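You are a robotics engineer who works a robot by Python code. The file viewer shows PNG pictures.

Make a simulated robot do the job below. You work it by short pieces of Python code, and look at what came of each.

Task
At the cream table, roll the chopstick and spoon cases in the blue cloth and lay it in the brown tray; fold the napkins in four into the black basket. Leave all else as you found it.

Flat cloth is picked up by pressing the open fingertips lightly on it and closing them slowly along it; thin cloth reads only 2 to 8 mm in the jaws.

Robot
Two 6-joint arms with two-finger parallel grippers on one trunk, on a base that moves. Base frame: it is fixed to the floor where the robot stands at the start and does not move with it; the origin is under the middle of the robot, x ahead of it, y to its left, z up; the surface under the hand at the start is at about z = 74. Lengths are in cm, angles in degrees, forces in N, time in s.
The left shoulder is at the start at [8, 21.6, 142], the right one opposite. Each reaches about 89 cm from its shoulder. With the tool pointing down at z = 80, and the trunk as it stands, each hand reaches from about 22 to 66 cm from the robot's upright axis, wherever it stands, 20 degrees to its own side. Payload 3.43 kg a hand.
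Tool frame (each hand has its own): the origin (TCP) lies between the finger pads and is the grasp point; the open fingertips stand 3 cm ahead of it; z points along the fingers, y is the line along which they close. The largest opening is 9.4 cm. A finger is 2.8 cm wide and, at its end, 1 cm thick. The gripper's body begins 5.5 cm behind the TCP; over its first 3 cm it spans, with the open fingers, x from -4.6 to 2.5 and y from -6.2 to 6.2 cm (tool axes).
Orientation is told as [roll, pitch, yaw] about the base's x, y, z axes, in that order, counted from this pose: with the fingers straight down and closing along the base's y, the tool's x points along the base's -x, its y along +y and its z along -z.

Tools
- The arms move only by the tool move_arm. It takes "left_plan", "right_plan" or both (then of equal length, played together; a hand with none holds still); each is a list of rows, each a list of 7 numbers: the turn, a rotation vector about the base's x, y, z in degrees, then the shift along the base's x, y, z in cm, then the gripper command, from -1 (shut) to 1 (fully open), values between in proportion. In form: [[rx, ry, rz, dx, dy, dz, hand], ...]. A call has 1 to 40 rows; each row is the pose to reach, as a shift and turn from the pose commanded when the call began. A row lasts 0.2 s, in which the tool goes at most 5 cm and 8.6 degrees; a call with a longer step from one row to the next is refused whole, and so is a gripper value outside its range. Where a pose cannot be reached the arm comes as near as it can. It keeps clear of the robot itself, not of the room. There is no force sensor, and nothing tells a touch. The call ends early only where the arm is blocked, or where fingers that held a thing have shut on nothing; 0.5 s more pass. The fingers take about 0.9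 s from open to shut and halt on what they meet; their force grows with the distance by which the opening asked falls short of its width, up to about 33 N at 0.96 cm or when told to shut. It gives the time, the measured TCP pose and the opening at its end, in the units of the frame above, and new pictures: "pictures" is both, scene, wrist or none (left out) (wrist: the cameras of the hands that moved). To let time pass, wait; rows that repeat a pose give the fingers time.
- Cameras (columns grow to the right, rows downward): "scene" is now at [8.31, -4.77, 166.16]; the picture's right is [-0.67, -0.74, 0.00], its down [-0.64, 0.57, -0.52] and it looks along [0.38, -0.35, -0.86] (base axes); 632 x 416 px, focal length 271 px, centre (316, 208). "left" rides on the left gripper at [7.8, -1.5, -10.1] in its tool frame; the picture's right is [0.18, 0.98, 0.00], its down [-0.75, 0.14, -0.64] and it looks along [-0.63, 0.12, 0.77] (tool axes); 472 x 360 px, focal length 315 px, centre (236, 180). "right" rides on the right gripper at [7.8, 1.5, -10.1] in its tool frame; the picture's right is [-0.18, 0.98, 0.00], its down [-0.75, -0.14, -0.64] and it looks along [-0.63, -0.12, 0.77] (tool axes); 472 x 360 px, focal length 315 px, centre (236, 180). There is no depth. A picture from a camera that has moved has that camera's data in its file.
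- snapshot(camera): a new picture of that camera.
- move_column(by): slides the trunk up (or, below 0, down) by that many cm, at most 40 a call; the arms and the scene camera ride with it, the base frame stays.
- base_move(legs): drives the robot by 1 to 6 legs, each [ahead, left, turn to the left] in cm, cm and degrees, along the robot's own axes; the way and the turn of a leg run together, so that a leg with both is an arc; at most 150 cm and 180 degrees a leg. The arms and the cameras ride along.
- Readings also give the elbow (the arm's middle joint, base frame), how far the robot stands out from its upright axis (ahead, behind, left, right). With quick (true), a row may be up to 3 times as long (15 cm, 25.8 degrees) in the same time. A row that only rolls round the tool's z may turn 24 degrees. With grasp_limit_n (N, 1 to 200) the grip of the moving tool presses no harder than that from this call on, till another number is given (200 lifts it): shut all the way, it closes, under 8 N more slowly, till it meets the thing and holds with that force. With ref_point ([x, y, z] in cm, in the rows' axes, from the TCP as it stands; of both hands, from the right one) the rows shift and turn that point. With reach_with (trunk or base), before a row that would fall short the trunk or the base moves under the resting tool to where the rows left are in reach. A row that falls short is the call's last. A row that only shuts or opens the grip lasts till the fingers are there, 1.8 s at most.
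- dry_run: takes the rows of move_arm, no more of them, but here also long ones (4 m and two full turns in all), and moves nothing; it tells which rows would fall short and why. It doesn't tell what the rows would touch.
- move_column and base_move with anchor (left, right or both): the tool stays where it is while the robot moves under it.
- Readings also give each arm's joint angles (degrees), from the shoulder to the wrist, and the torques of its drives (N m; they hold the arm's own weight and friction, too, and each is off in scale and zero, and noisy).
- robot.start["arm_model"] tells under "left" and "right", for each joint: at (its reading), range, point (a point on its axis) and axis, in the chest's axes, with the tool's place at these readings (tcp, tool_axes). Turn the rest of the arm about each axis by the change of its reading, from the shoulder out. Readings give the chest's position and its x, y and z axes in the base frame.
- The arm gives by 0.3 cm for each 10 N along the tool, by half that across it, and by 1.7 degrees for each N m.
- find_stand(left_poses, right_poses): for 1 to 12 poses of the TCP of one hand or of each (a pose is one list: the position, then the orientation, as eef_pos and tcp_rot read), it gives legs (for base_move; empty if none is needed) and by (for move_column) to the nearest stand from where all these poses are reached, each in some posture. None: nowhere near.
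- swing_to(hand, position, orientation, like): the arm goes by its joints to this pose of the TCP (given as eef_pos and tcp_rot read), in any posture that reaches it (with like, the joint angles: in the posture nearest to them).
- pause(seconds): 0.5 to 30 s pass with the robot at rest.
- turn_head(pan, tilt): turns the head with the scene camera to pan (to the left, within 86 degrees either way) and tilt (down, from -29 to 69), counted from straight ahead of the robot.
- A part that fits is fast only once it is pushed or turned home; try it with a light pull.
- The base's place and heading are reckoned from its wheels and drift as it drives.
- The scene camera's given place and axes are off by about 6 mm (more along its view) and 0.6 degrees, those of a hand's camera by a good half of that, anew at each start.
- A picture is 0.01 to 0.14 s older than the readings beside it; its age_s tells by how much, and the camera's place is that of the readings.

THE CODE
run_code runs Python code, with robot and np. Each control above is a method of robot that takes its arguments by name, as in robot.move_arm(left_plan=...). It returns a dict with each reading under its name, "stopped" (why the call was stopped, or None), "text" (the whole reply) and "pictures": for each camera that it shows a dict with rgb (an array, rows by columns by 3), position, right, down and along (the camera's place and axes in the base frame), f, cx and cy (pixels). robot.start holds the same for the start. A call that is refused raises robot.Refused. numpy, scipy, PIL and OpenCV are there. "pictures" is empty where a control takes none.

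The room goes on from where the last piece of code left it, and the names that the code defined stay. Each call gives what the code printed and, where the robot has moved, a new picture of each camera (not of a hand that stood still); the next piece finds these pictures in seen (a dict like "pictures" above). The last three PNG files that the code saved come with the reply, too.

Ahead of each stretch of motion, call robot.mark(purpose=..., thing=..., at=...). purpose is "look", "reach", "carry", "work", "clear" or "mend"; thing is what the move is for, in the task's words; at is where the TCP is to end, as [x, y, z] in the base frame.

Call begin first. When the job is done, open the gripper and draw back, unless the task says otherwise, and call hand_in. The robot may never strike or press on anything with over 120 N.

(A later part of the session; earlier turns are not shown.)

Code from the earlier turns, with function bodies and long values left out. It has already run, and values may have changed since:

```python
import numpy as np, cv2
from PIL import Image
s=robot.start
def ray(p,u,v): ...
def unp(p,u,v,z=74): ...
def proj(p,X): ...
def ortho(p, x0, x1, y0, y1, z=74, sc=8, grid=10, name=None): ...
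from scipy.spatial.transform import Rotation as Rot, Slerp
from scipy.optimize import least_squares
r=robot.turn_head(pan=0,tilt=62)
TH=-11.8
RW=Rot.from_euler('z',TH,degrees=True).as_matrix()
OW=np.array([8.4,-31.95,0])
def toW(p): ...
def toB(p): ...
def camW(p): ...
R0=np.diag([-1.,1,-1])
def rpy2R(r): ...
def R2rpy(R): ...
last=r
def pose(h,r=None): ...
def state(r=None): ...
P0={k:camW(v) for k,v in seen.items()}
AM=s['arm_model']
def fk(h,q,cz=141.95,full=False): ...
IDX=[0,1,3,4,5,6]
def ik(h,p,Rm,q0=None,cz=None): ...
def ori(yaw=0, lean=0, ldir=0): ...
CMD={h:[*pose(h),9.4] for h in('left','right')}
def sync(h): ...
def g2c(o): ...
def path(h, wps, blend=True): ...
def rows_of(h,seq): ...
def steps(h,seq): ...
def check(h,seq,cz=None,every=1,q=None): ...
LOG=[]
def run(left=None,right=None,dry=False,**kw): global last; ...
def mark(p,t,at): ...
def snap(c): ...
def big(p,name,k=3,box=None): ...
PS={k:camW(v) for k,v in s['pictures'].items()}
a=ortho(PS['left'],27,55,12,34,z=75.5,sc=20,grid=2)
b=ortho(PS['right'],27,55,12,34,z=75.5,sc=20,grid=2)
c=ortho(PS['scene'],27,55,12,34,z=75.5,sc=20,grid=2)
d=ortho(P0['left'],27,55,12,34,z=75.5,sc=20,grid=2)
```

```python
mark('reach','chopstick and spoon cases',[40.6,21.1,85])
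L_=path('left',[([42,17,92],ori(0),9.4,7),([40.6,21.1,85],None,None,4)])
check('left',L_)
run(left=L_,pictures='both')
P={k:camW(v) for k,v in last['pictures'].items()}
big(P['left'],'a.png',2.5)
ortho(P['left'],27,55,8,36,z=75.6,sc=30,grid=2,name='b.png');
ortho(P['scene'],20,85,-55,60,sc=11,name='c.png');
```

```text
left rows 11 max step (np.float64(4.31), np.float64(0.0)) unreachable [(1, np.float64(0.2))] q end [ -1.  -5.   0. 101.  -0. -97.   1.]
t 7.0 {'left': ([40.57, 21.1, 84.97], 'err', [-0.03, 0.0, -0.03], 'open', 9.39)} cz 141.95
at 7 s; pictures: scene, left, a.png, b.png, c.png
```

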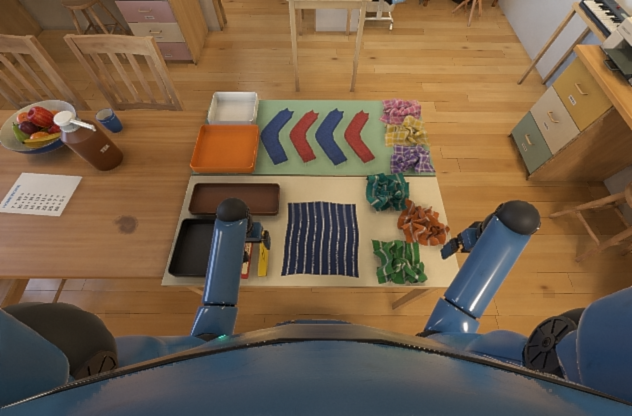

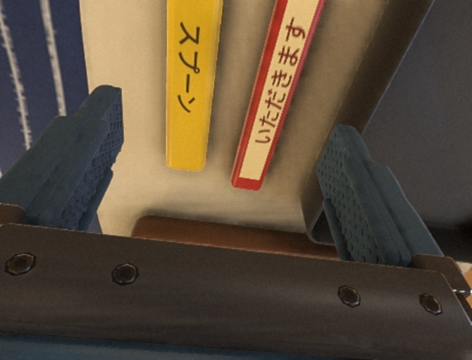

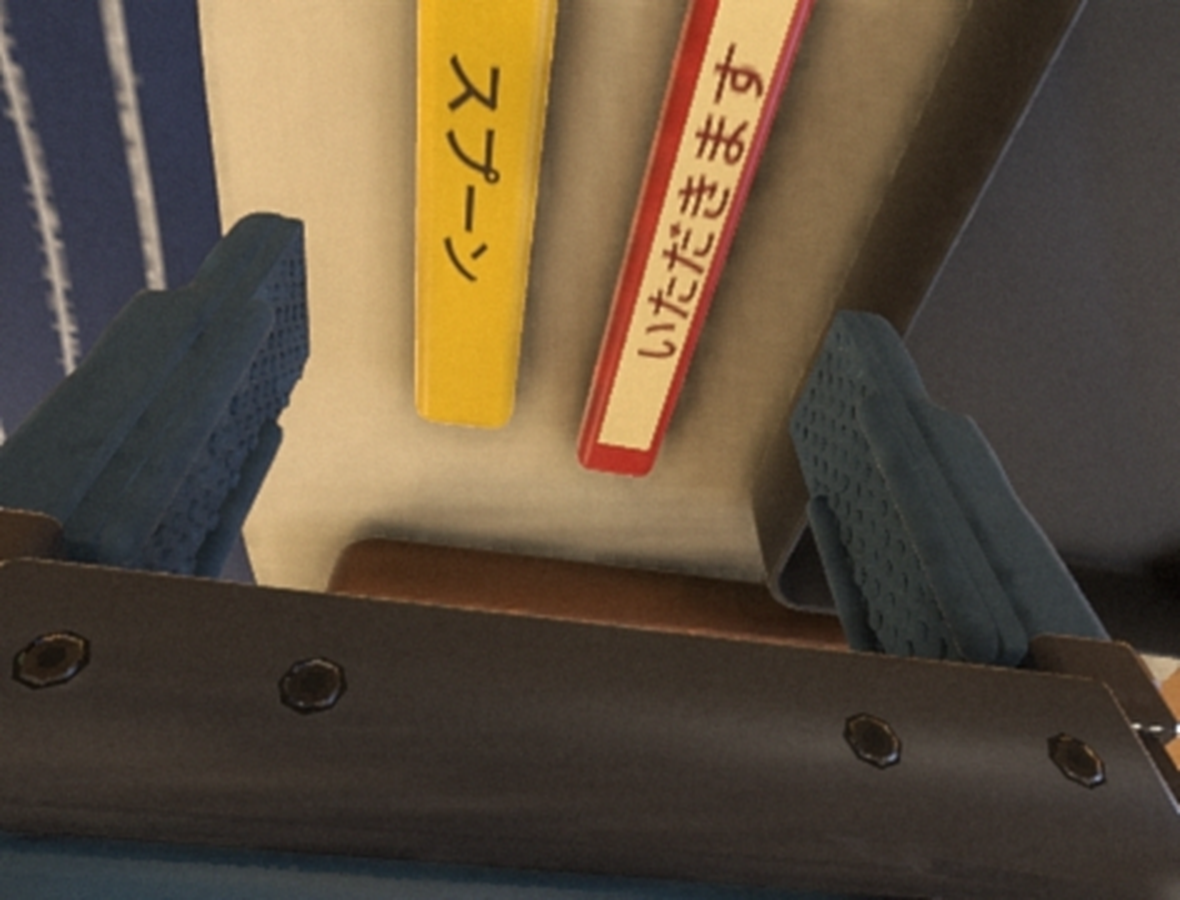

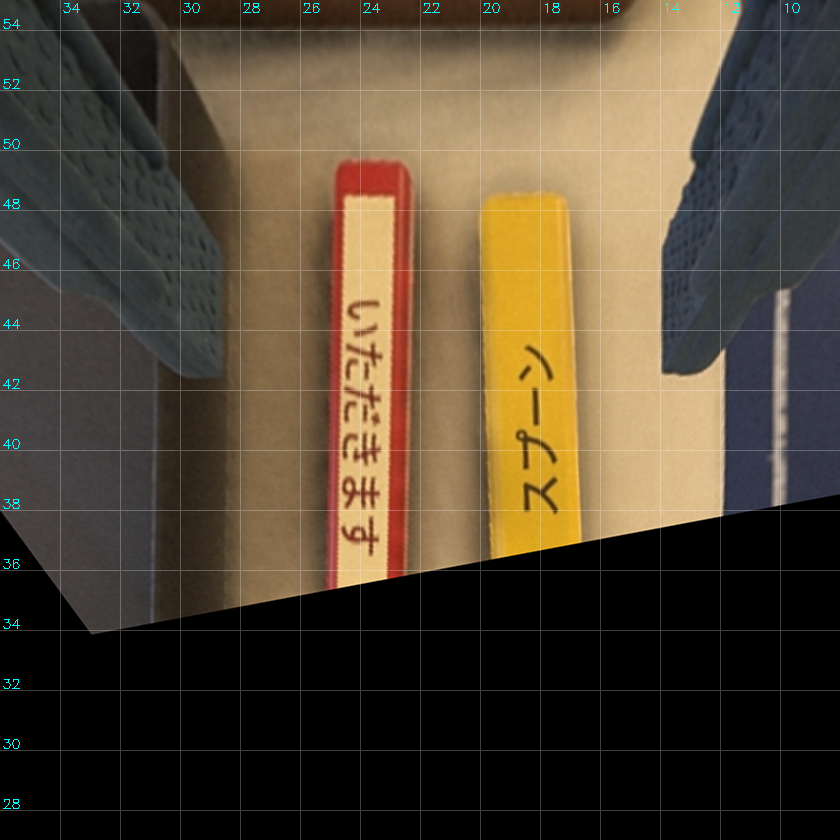

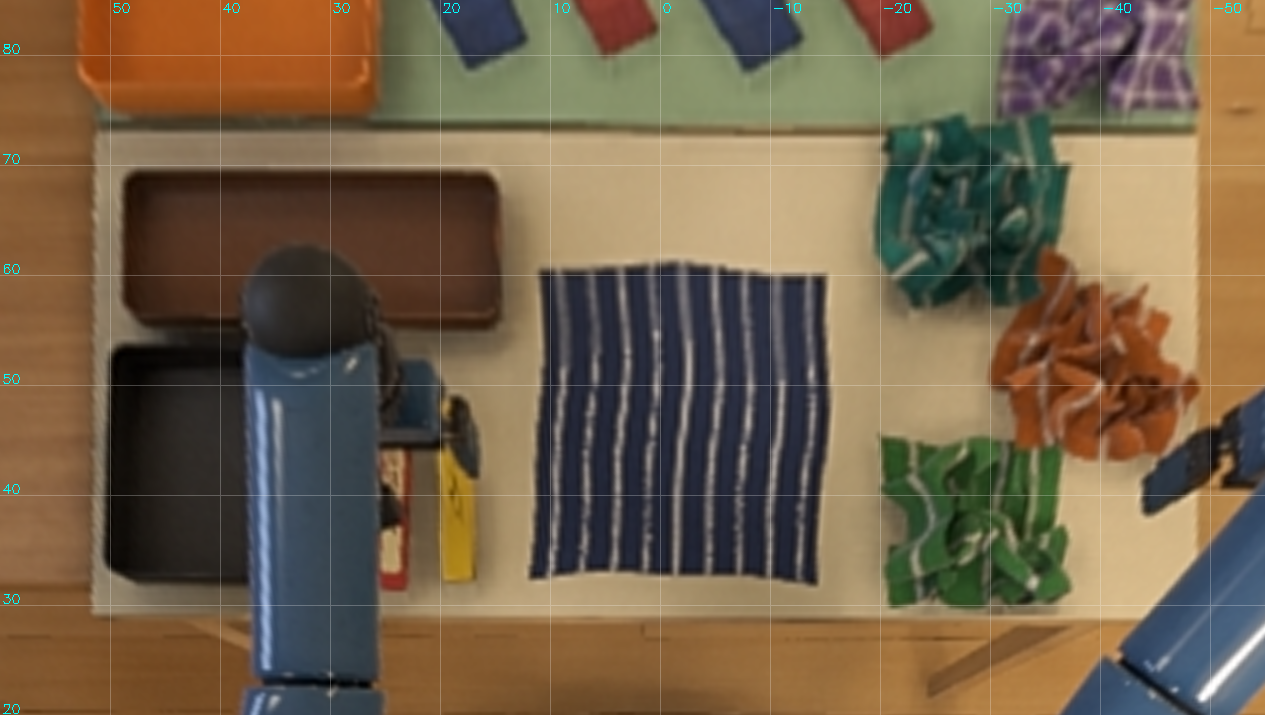

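```python
mark('reach','chopstick and spoon cases',[40.6,20.9,77.5])
L_=path('left',[([40.6,20.87,80.0],None,9.4,3),([40.6,20.87,77.5],None,9.4,3),(None,None,6.2,5),(None,None,4.4,3)])
run(left=L_,grasp_limit_n=12,pictures='wrist')
print(last['left_joint torques'])
big(camW(last['pictures']['left']),'a.png',2)
```

```text
t 21.2 {'left': ([40.61, 20.82, 77.48], 'err', [0.01, -0.05, -0.02], 'open', 5.55)} cz 141.95
[1.2, 7.18, -0.39, 6.8, 0.17, -0.11, 0.16]
at 21 s; pictures: scene, left, a.png
```

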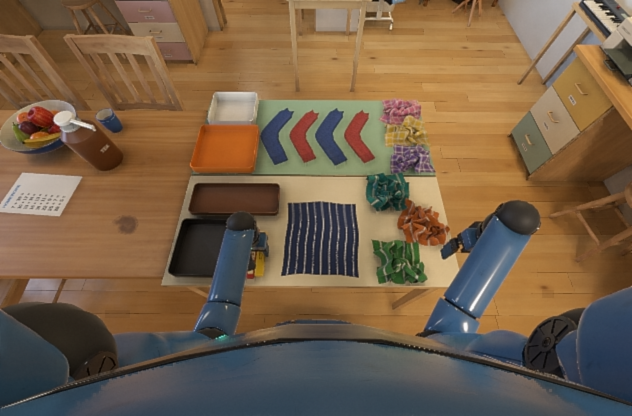

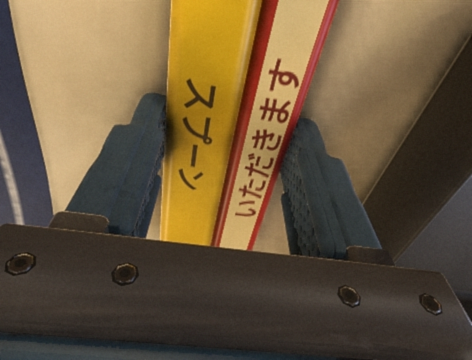

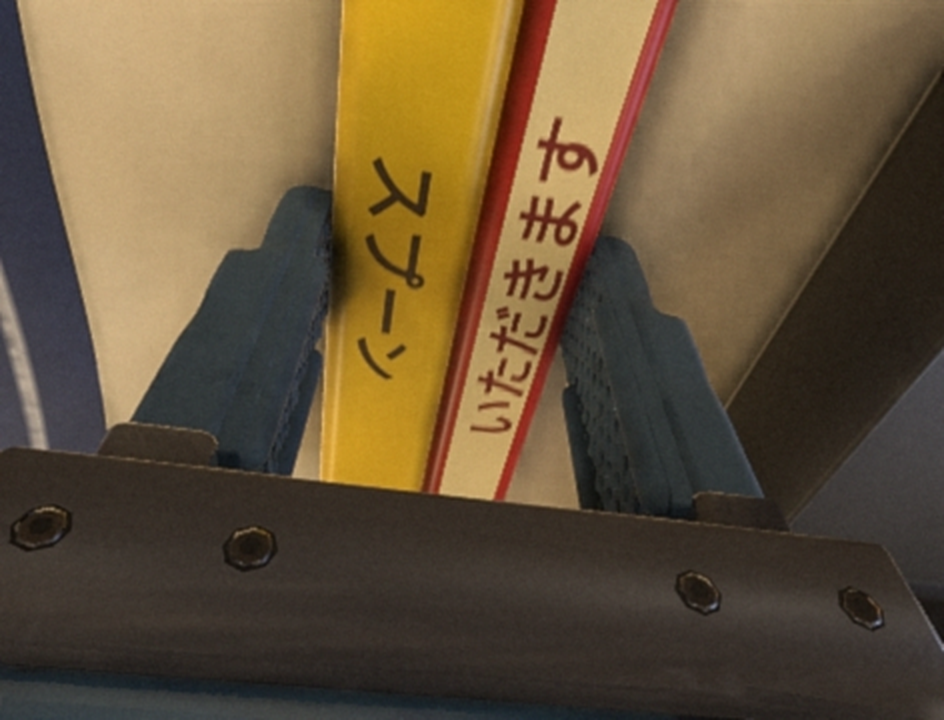

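```python
mark('carry','chopstick and spoon cases',[44.2,-1.6,77.7])
L_=path('left',[([40.9,20.0,81],ori(-5),None,2),([42.8,9,84],ori(-48),None,6),([44.2,-1.6,80.5],ori(-90),None,6),([44.2,-1.6,77.7],None,None,3)])
check('left',L_)
run(left=L_,pictures='wrist')
print(last['left_joint torques'])
P={'left':camW(last['pictures']['left'])}
big(P['left'],'a.png',2)
ortho(P['left'],30,60,-20,15,z=74.3,sc=25,grid=2,name='b.png');
```

```text
left rows 17 max step (np.float64(2.4), np.float64(7.2)) unreachable [] q end [-33.  14.   0.  65.  -0. -79. -57.]
t 25.4 {'left': ([44.22, -1.64, 77.71], 'err', [0.02, -0.04, 0.01], 'open', 5.55)} cz 141.95
[1.16, 12.29, -0.13, 7.3, 0.01, -0.11, 0.2]
at 25 s; pictures: scene, left, a.png, b.png
```

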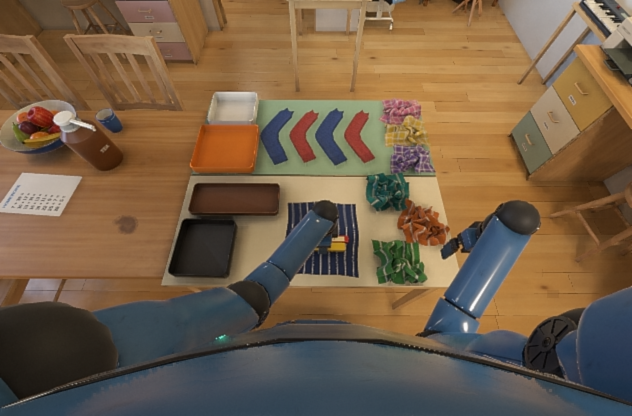

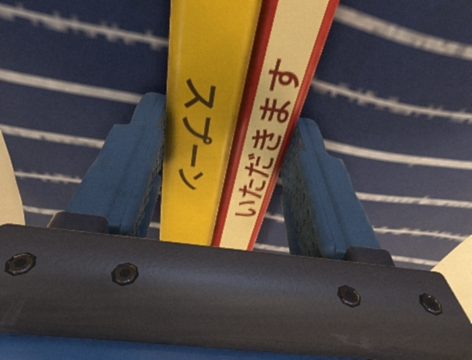

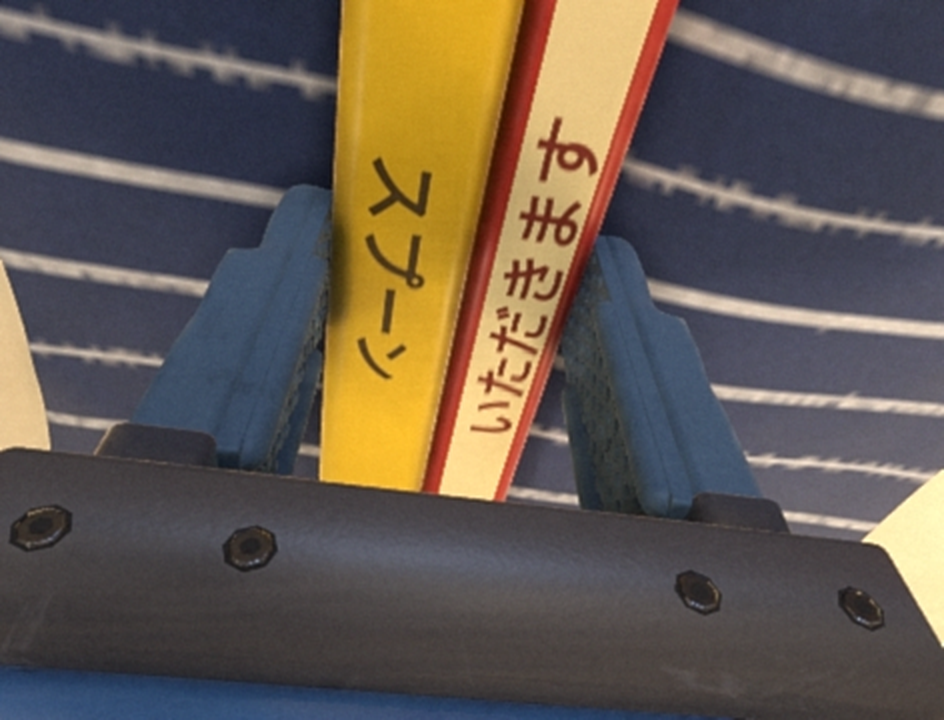

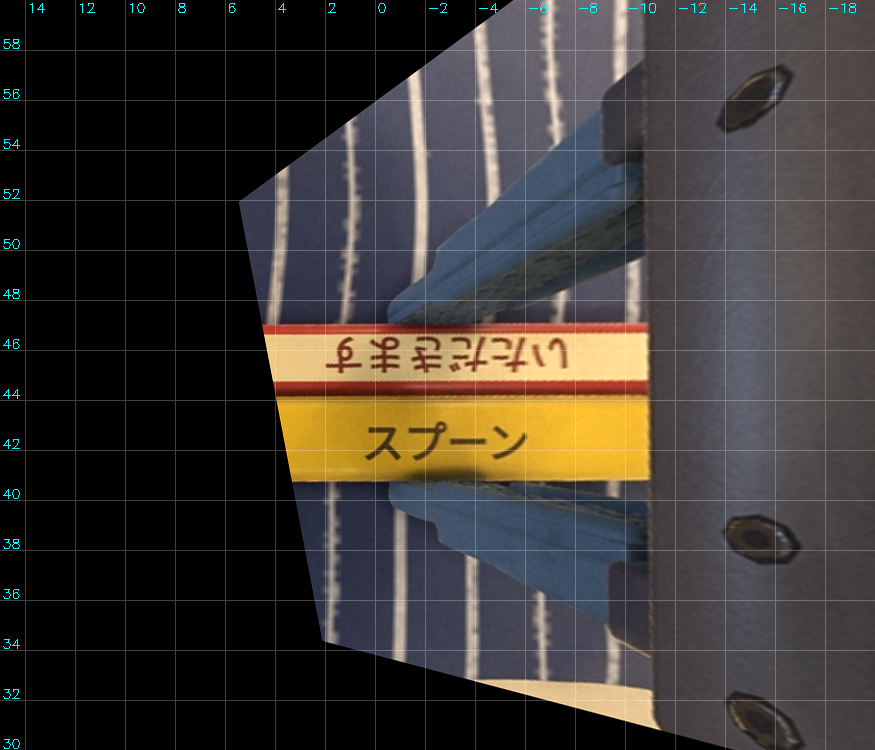

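```python
mark('clear','chopstick and spoon cases',[44.2,-1.6,81])
run(left=path('left',[([44.2,-1.6,77.75],None,7.2,1)]),grasp_limit_n=200)
mark('reach','blue cloth near edge',[35.5,8,81])
L_=path('left',[([44.2,-1.6,78.0],None,7.2,1),([44.0,-1.2,82],None,7.2,3),([36.2,7.8,83],None,4.5,7),([35.5,8,81],None,3.6,5)])
R_=path('right',[([35.3,-24,90],ori(45),6,8),([35.5,-11.2,84],ori(78),4,5),([35.5,-10.4,81],ori(90),3.6,3)])
check('left',L_);check('right',R_)
run(left=L_,right=R_,pictures='both')
print(last['left_joint torques'],last['right_joint torques'])
P1={k:camW(v) for k,v in last['pictures'].items()}
a=ortho(P1['left'],27,52,-18,16,z=74.2,sc=25,grid=2);b=ortho(P1['right'],27,52,-18,16,z=74.2,sc=25,grid=2)
Image.fromarray(np.hstack([a,b])).save('a.png')
```

```text
t 26.2 {'left': ([44.22, -1.6, 77.74], 'err', [0.02, -0.0, -0.01], 'open', 7.26)} cz 141.95
left rows 16 max step (np.float64(2.43), np.float64(0.0)) unreachable [] q end [-26.  -7.   0.  97.  -0. -89. -64.]
right rows 16 max step (np.float64(3.43), np.float64(6.6)) unreachable [] q end [-22.  -9.   0.  98.   0. -89. -68.]
t 30.0 {'left': ([35.46, 7.99, 80.97], 'err', [-0.04, -0.01, -0.03], 'open', 3.76), 'right': ([35.44, -10.42, 80.99], 'err', [-0.06, -0.02, -0.01], 'open', 3.69)} cz 141.95
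[1.52, 5.83, -0.29, 7.53, 0.01, -0.19, 0.17] [0.28, 4.51, 0.43, 9.67, 0.09, -0.08, -0.02]
at 30 s; pictures: scene, right, left, a.png
```

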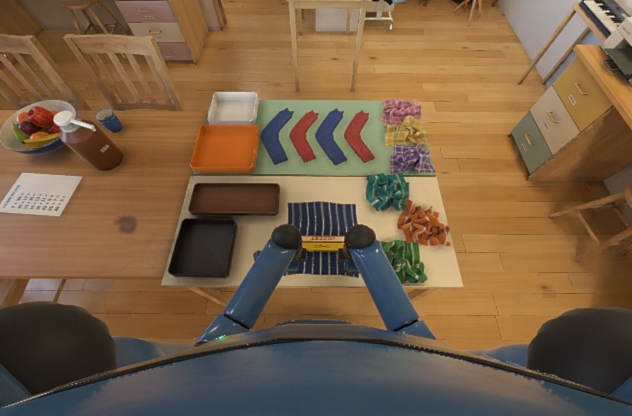

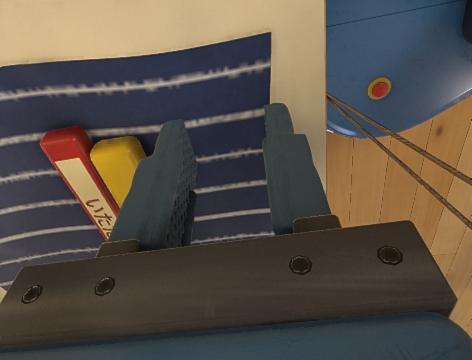

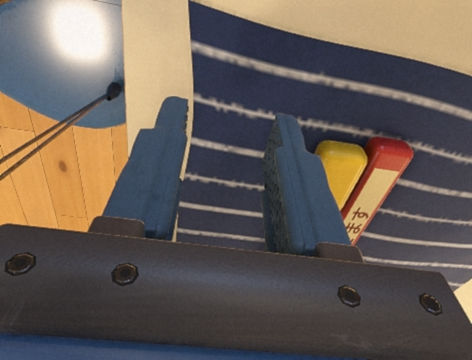

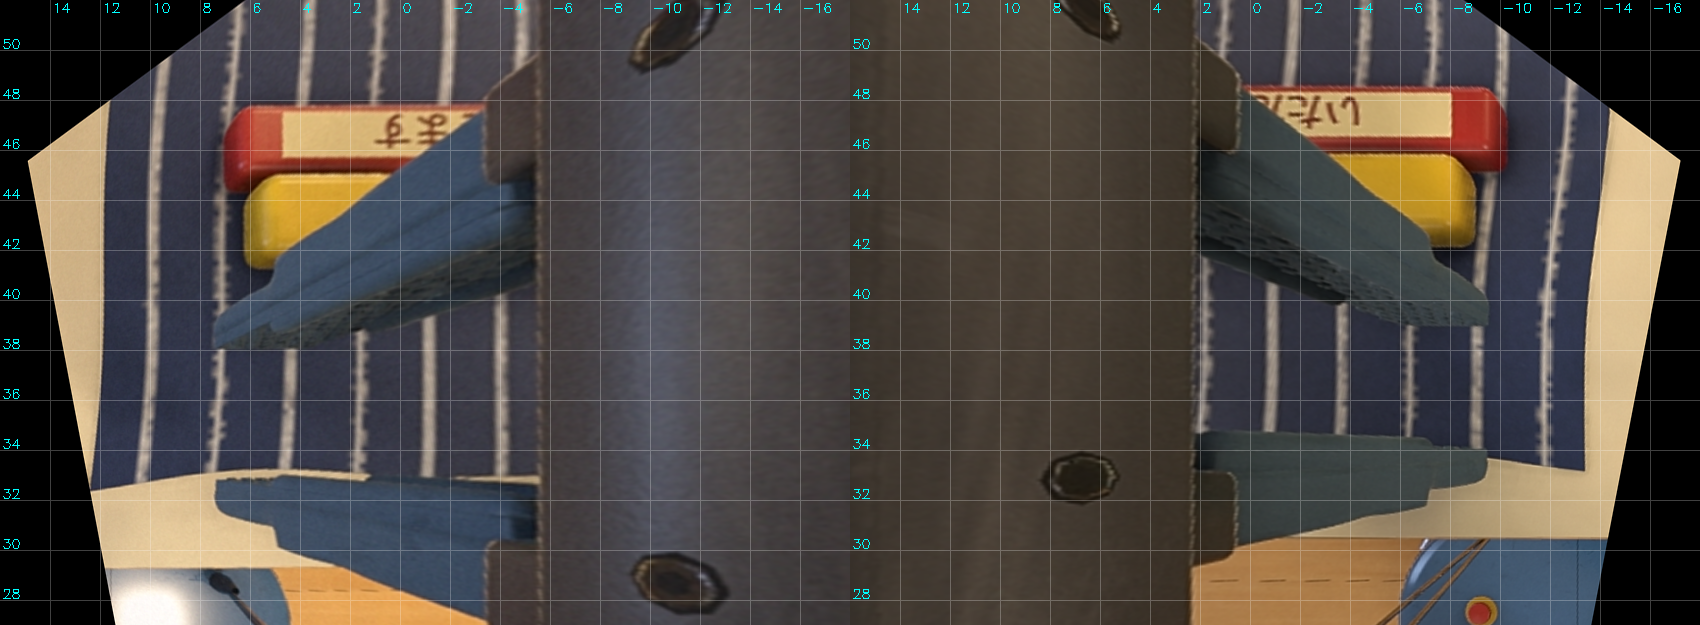

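```python
def fixcam(p,h):
    # correction of the hand cameras' mount (tool y), found from the fingers' places in the pictures
    q=dict(p); ty={'left':.45,'right':.6}[h]
    rt=np.array(q['right']); al=np.array(q['along']); dn=np.array(q['down'])
    M={'left':np.array([[.184,.983,0],[-.753,.141,-.642],[-.631,.118,.766]]),'right':np.array([[-.184,.983,0],[-.753,-.141,-.642],[-.631,-.118,.766]])}[h]
    Rt=np.stack([rt,dn,al],1)@M
    q['position']=q['position']+Rt[:,1]*ty
    return q
mark('reach','blue cloth near edge',[35.8,8,77.1])
L_=path('left',[([35.8,8,78.2],None,3.1,3),([35.8,8,77.05],None,3.1,3)])
R_=path('right',[([35.15,-10.4,78.2],None,3.1,3),([35.15,-10.4,77.05],None,3.1,3)])
run(left=L_,right=R_,pictures='wrist')
print(last['left_joint torques'],last['right_joint torques'])
```

```text
t 31.4 {'left': ([35.78, 8.02, 77.12], 'err', [-0.02, 0.02, 0.07], 'open', 3.08), 'right': ([35.14, -10.45, 77.14], 'err', [-0.01, -0.05, 0.09], 'open', 3.12)} cz 141.96
[1.29, 6.03, -0.14, 6.18, 0.15, 0.11, 0.15] [0.06, 4.68, 0.41, 8.11, 0.06, 0.19, -0.09]
at 31 s; pictures: scene, right, left
```

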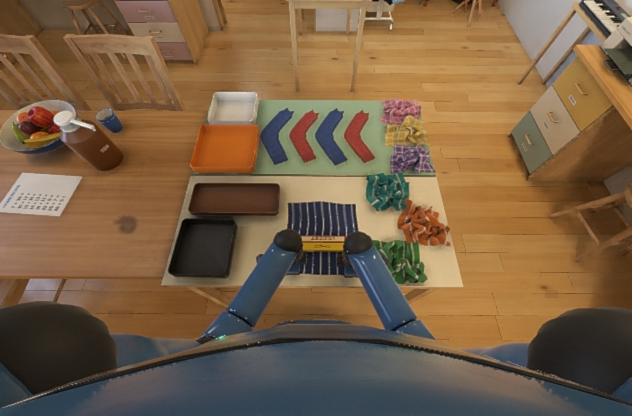

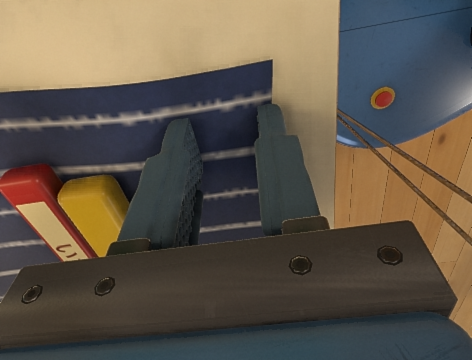

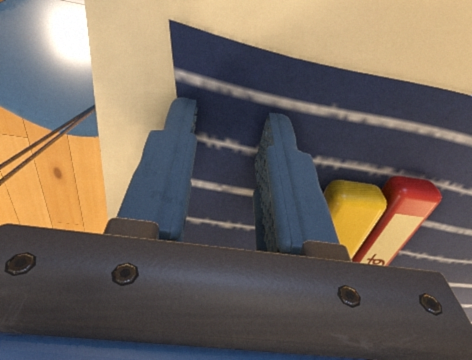

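```python
mark('work','blue cloth: pinch near edge',[36.9,8,77.1])
L_=path('left',[([37.0,8,77.05],None,0,7)],blend=False)
R_=path('right',[([36.35,-10.4,77.05],None,0,7)],blend=False)
run(left=L_,right=R_,pictures='wrist')
print(last['left_joint torques'],last['right_joint torques'])
def both(name='a.png',k=2,r=None):
    pp=(r or last)['pictures']
    ims=[np.array(Image.fromarray(pp[h]['rgb'][:270]).resize((int(472*k),int(270*k)),Image.LANCZOS)) for h in('left','right') if h in pp]
    Image.fromarray(np.vstack(ims)).save(name)
both()
```

```text
t 33.1 {'left': ([36.97, 7.97, 77.12], 'err', [-0.03, -0.03, 0.07], 'open', 0.19), 'right': ([36.32, -10.39, 77.14], 'err', [-0.03, 0.01, 0.09], 'open', 0.23)} cz 141.95
[1.2, 5.66, -0.11, 6.32, -0.12, 0.08, 0.21] [0.16, 5.06, 0.48, 7.87, -0.16, 0.1, -0.06]
at 33 s; pictures: scene, right, left, a.png
```

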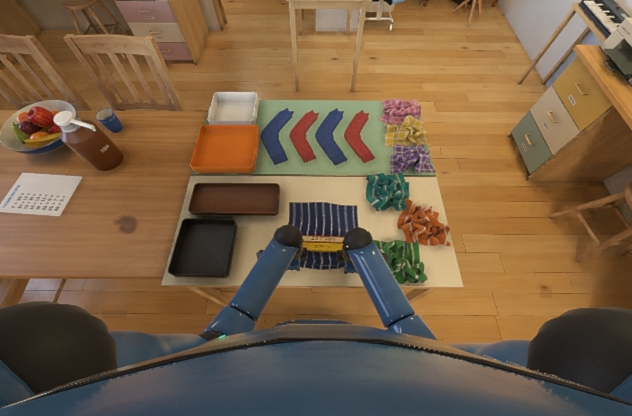

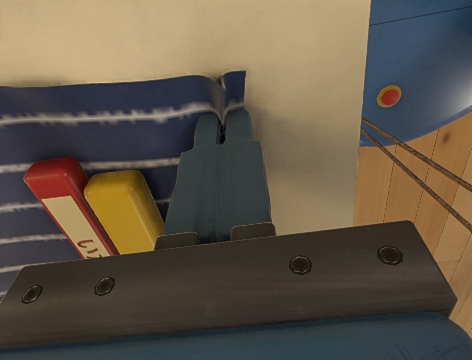

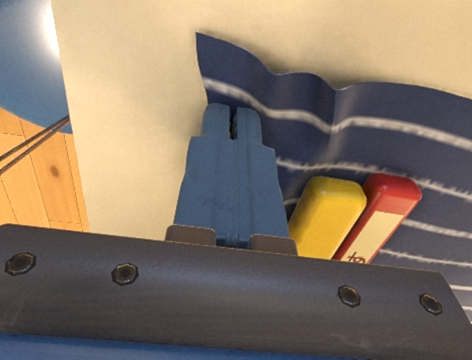

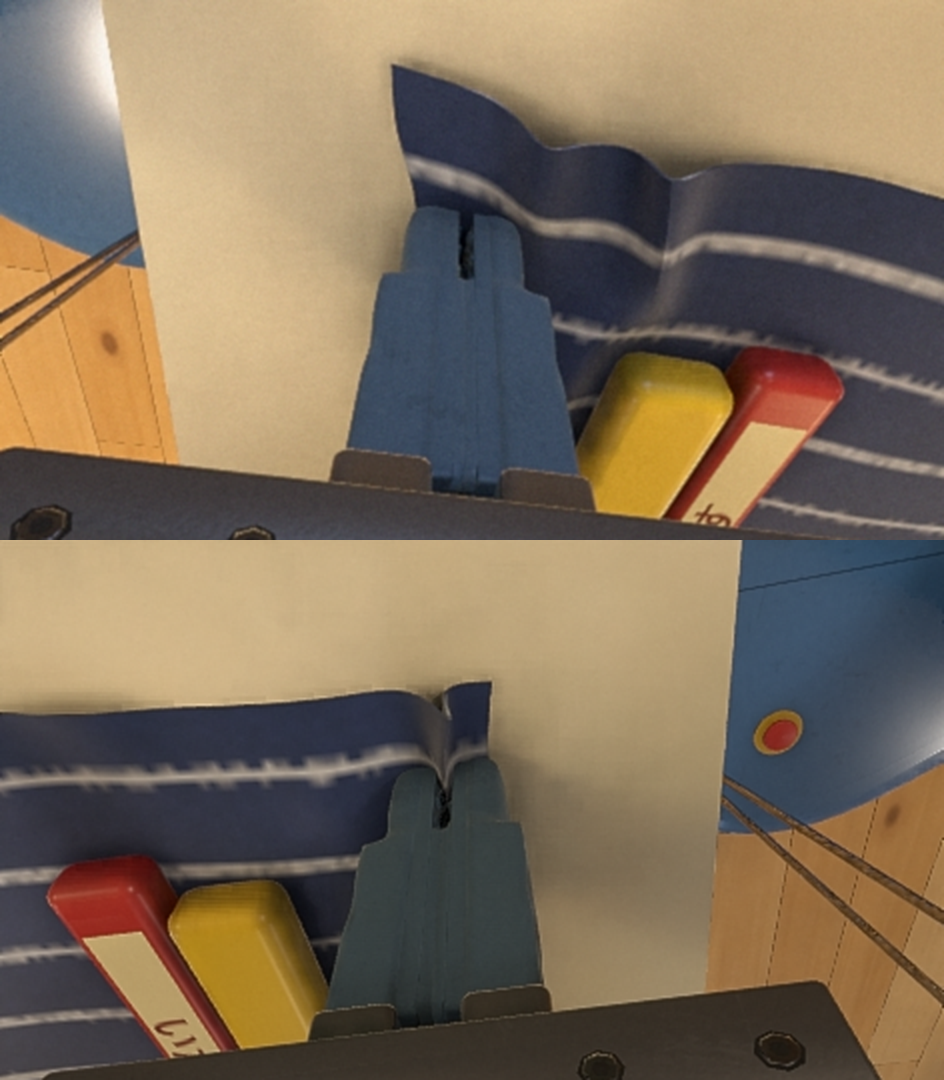

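```python
r=robot.snapshot(camera='left');print(r['text'])
a=r['pictures']['left']['rgb'];b=robot.snapshot(camera='right')['pictures']['right']['rgb']
Image.fromarray(np.hstack([a[20:180,170:330],b[40:200,140:300]])).resize((1600,800),Image.LANCZOS).save('a.png')
sc=snap('scene');big(sc,'b.png',8,(260,190,390,300))
```

```text
taken
at 33 s; pictures: a.png, b.png
```

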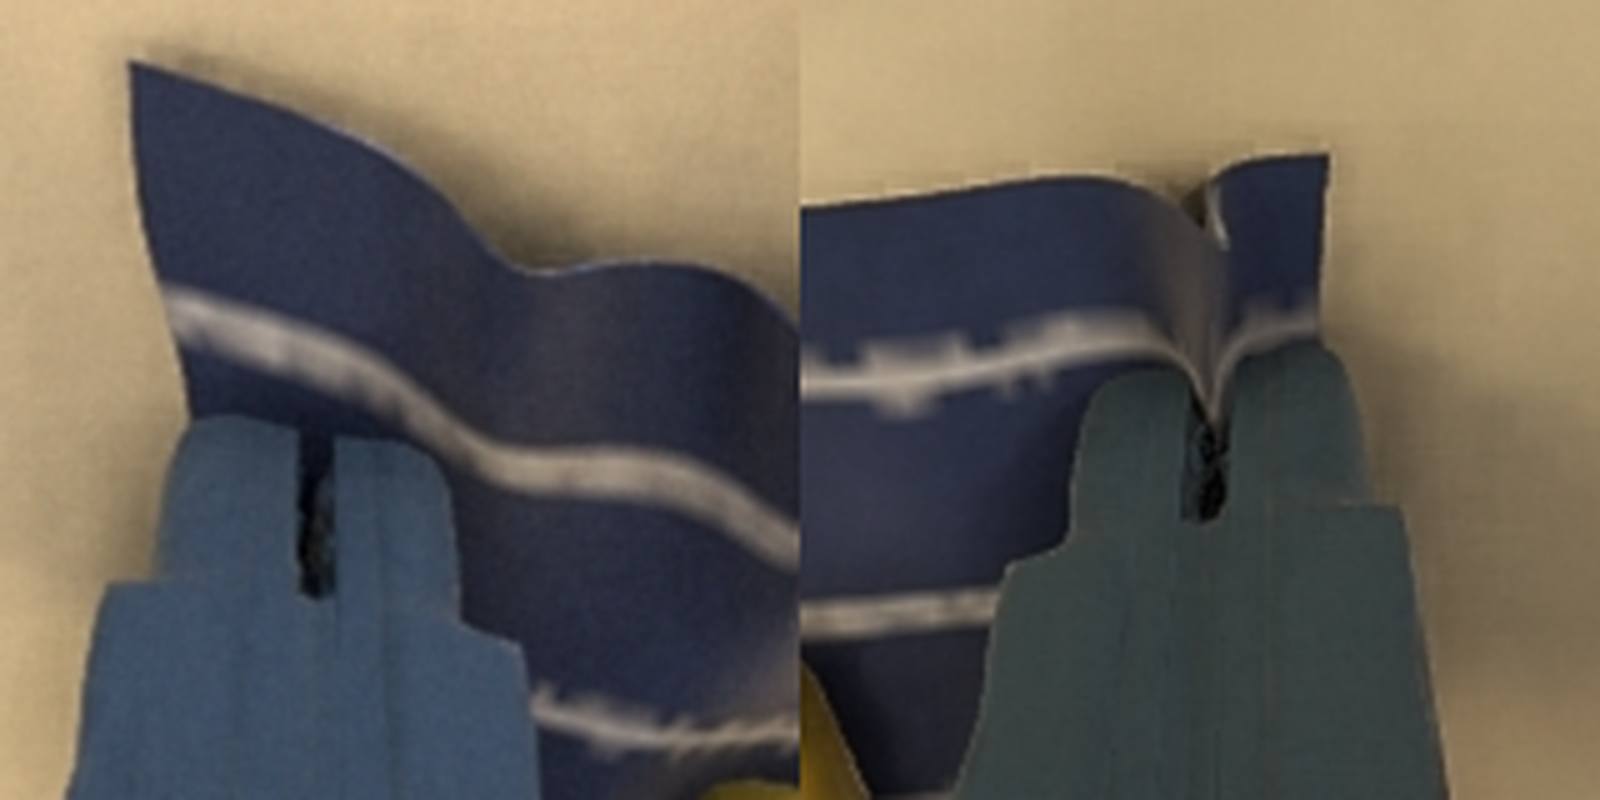

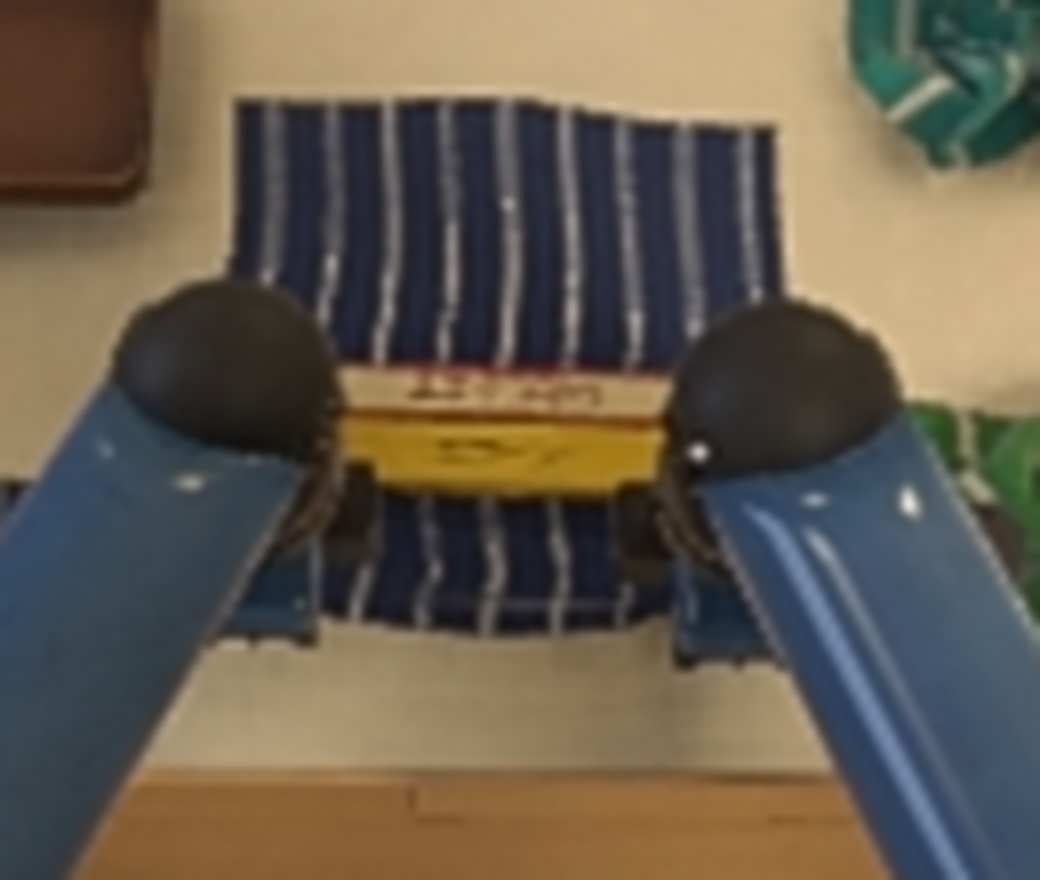

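```python
mark('mend','blue cloth near edge',[36.1,8,77.0])
L_=path('left',[([36.1,8,77.05],None,3.6,4)],blend=False)
run(left=L_,pictures='wrist')
print(last['left_joint torques'],last['right_opening'])
both()
```

```text
t 34.2 {'left': ([36.19, 7.96, 77.14], 'err', [0.09, -0.04, 0.09], 'open', 3.61)} cz 141.95
[0.94, 4.94, -0.2, 5.97, 0.08, -0.38, 0.22] 0.23
at 34 s; pictures: scene, left, a.png
```

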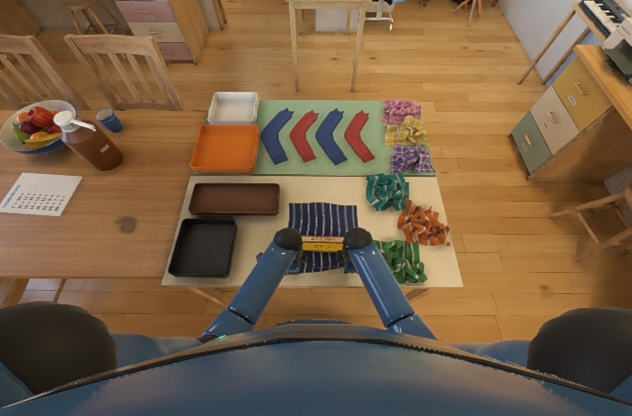

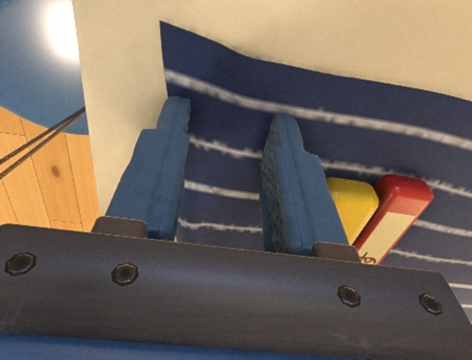

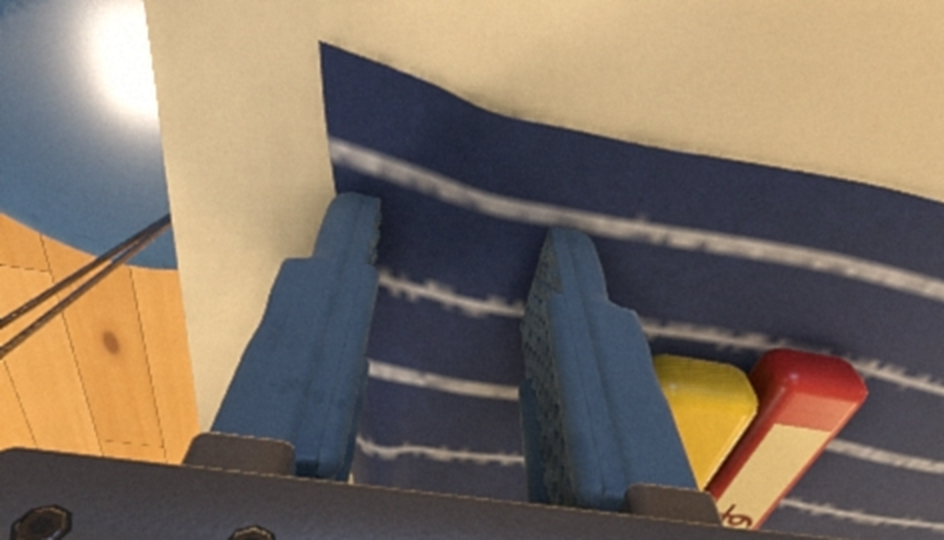

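```python
mark('mend','blue cloth near edge',[37.3,8,76.9])
L_=path('left',[([36.1,8,76.9],ori(-90,.8,0),3.6,1),([37.3,8,76.9],None,0,8)],blend=False)
run(left=L_,pictures='wrist')
print(last['left_joint torques'],last['left_tcp_rot'])
both()
```

```text
t 36.3 {'left': ([37.2, 7.95, 77.12], 'err', [-0.1, -0.05, 0.22], 'open', 0.19)} cz 141.95
[1.67, 6.75, -0.23, 5.37, -0.16, 0.13, 0.17] [-0.6, -0.1, -102.0]
at 36 s; pictures: scene, left, a.png
```

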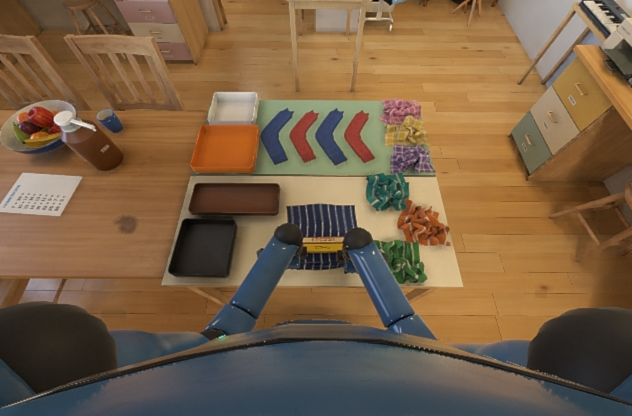

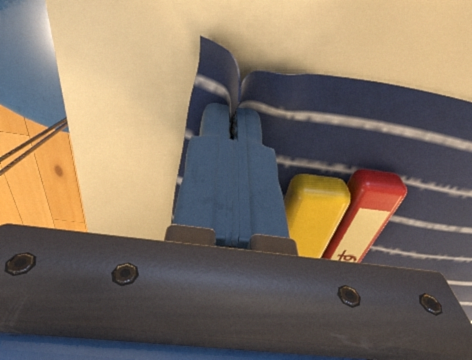

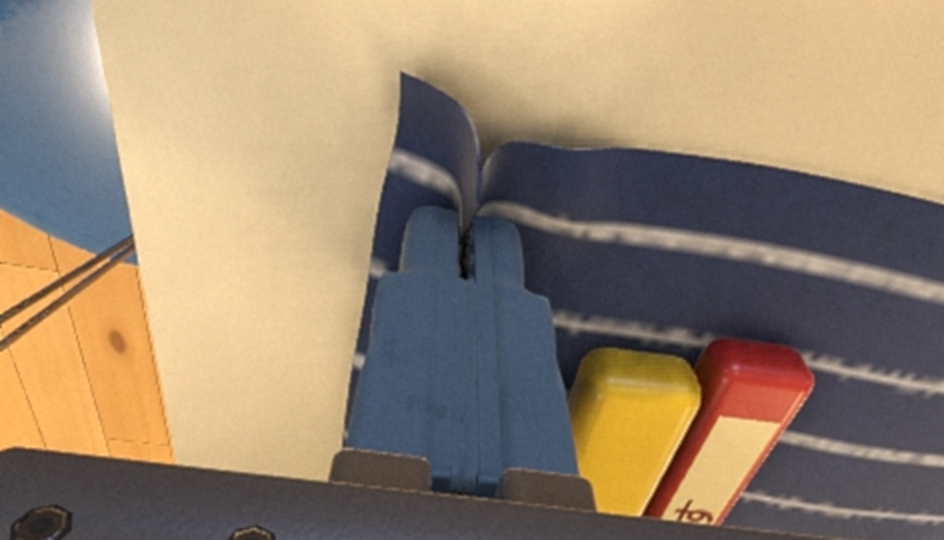

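```python
def W(h): return fixcam(snap(h),h)
pl,pr=W('left'),W('right')
a=ortho(pl,32,52,-6,16,z=75.8,sc=32,grid=1);b=ortho(pr,32,52,-18,4,z=75.8,sc=32,grid=1)
Image.fromarray(np.hstack([a,b])).save('a.png')
ortho(snap('scene'),25,70,-25,25,sc=18,grid=5,name='b.png');
```

```text
at 36 s; pictures: a.png, b.png
```

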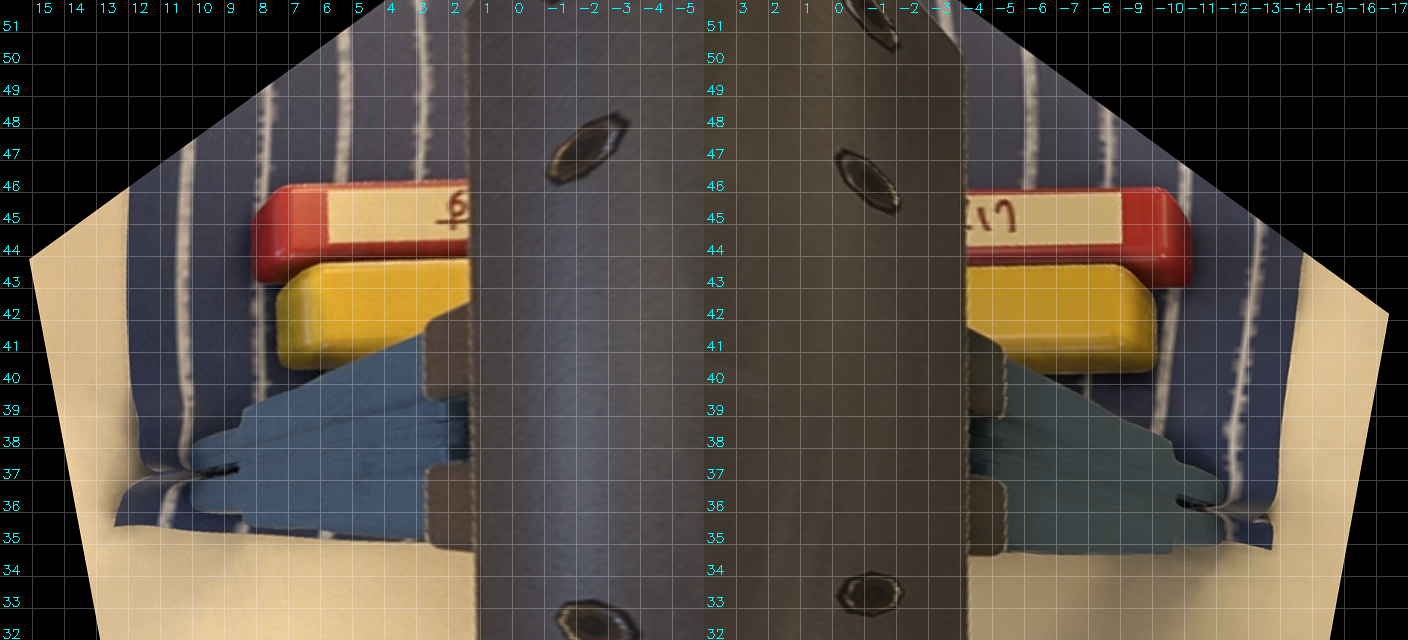

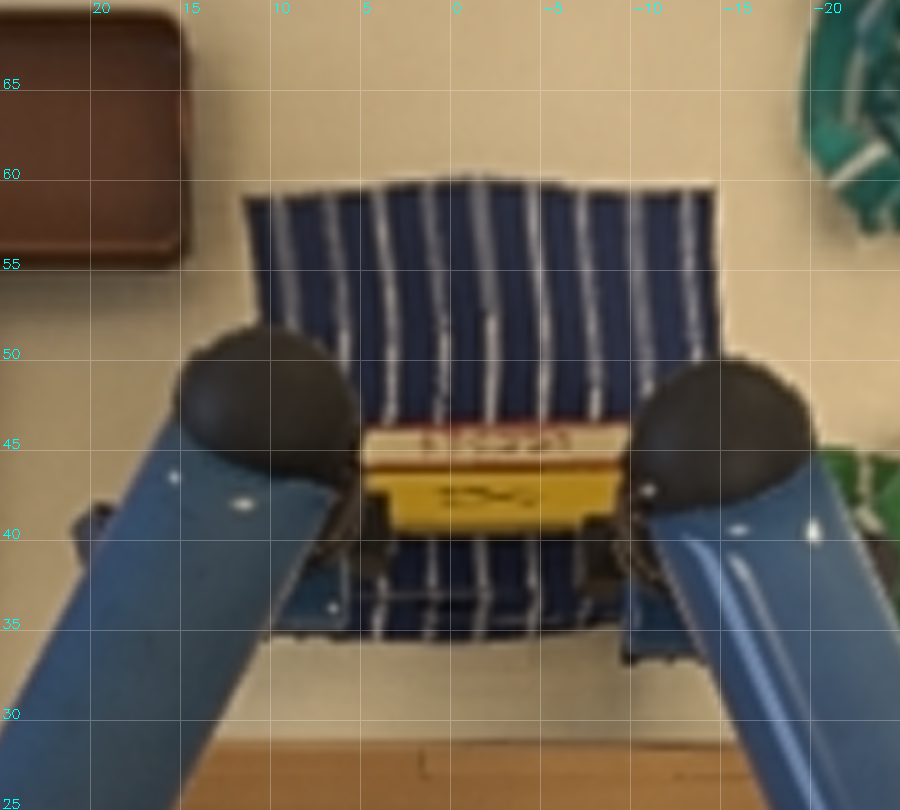

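```python
def tip(p,Rm): return np.array(p,float)-3*Rm[:,2]
def tw(p,Rm,g,n): return (tip(p,Rm),Rm,g,n)
def tpath(h,wps,blend=True):
    # like path(), but the waypoints are those of the fingertips
    keep=CMD[h]
    CMD[h]=[keep[0]+3*keep[1][:,2],keep[1],keep[2]]
    try: sq=path(h,wps,blend)
    finally: CMD[h]=keep
    return [(p-3*Rm[:,2],Rm,g) for p,Rm,g in sq]
mark('work','blue cloth: first turn over the cases',[44.2,8,80.1])
L_=tpath('left',[([38.2,8,76.6],ori(-90,5),0,3),([40.3,8,77.9],ori(-90,20),0,3),([42.5,8,77.6],ori(-90,35),0,3)])
R_=tpath('right',[([37.6,-10.4,77.2],ori(90,5),0,3),([40.5,-10.4,78.7],ori(90,20),0,3),([43.4,-10.4,77.7],ori(90,35),0,3)])
check('left',L_);check('right',R_)
run(left=L_,right=R_,pictures='both')
both()
big(camW(last['pictures']['scene']),'b.png',8,(260,190,390,300))
```

```text
left rows 9 max step (np.float64(1.11), np.float64(5.0)) unreachable [] q end [ -16.   32.    0.   33.    9. -100.  -75.]
right rows 9 max step (np.float64(1.41), np.float64(5.0)) unreachable [] q end [-13.  33.   0.  32.   7. -99. -78.]
t 38.8 {'left': ([44.17, 7.95, 80.06], 'err', [-0.05, -0.05, 0.0], 'open', 0.19), 'right': ([45.07, -10.36, 80.24], 'err', [-0.05, 0.04, 0.08], 'open', 0.23)} cz 141.95
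at 39 s; pictures: scene, right, left, a.png, b.png
```

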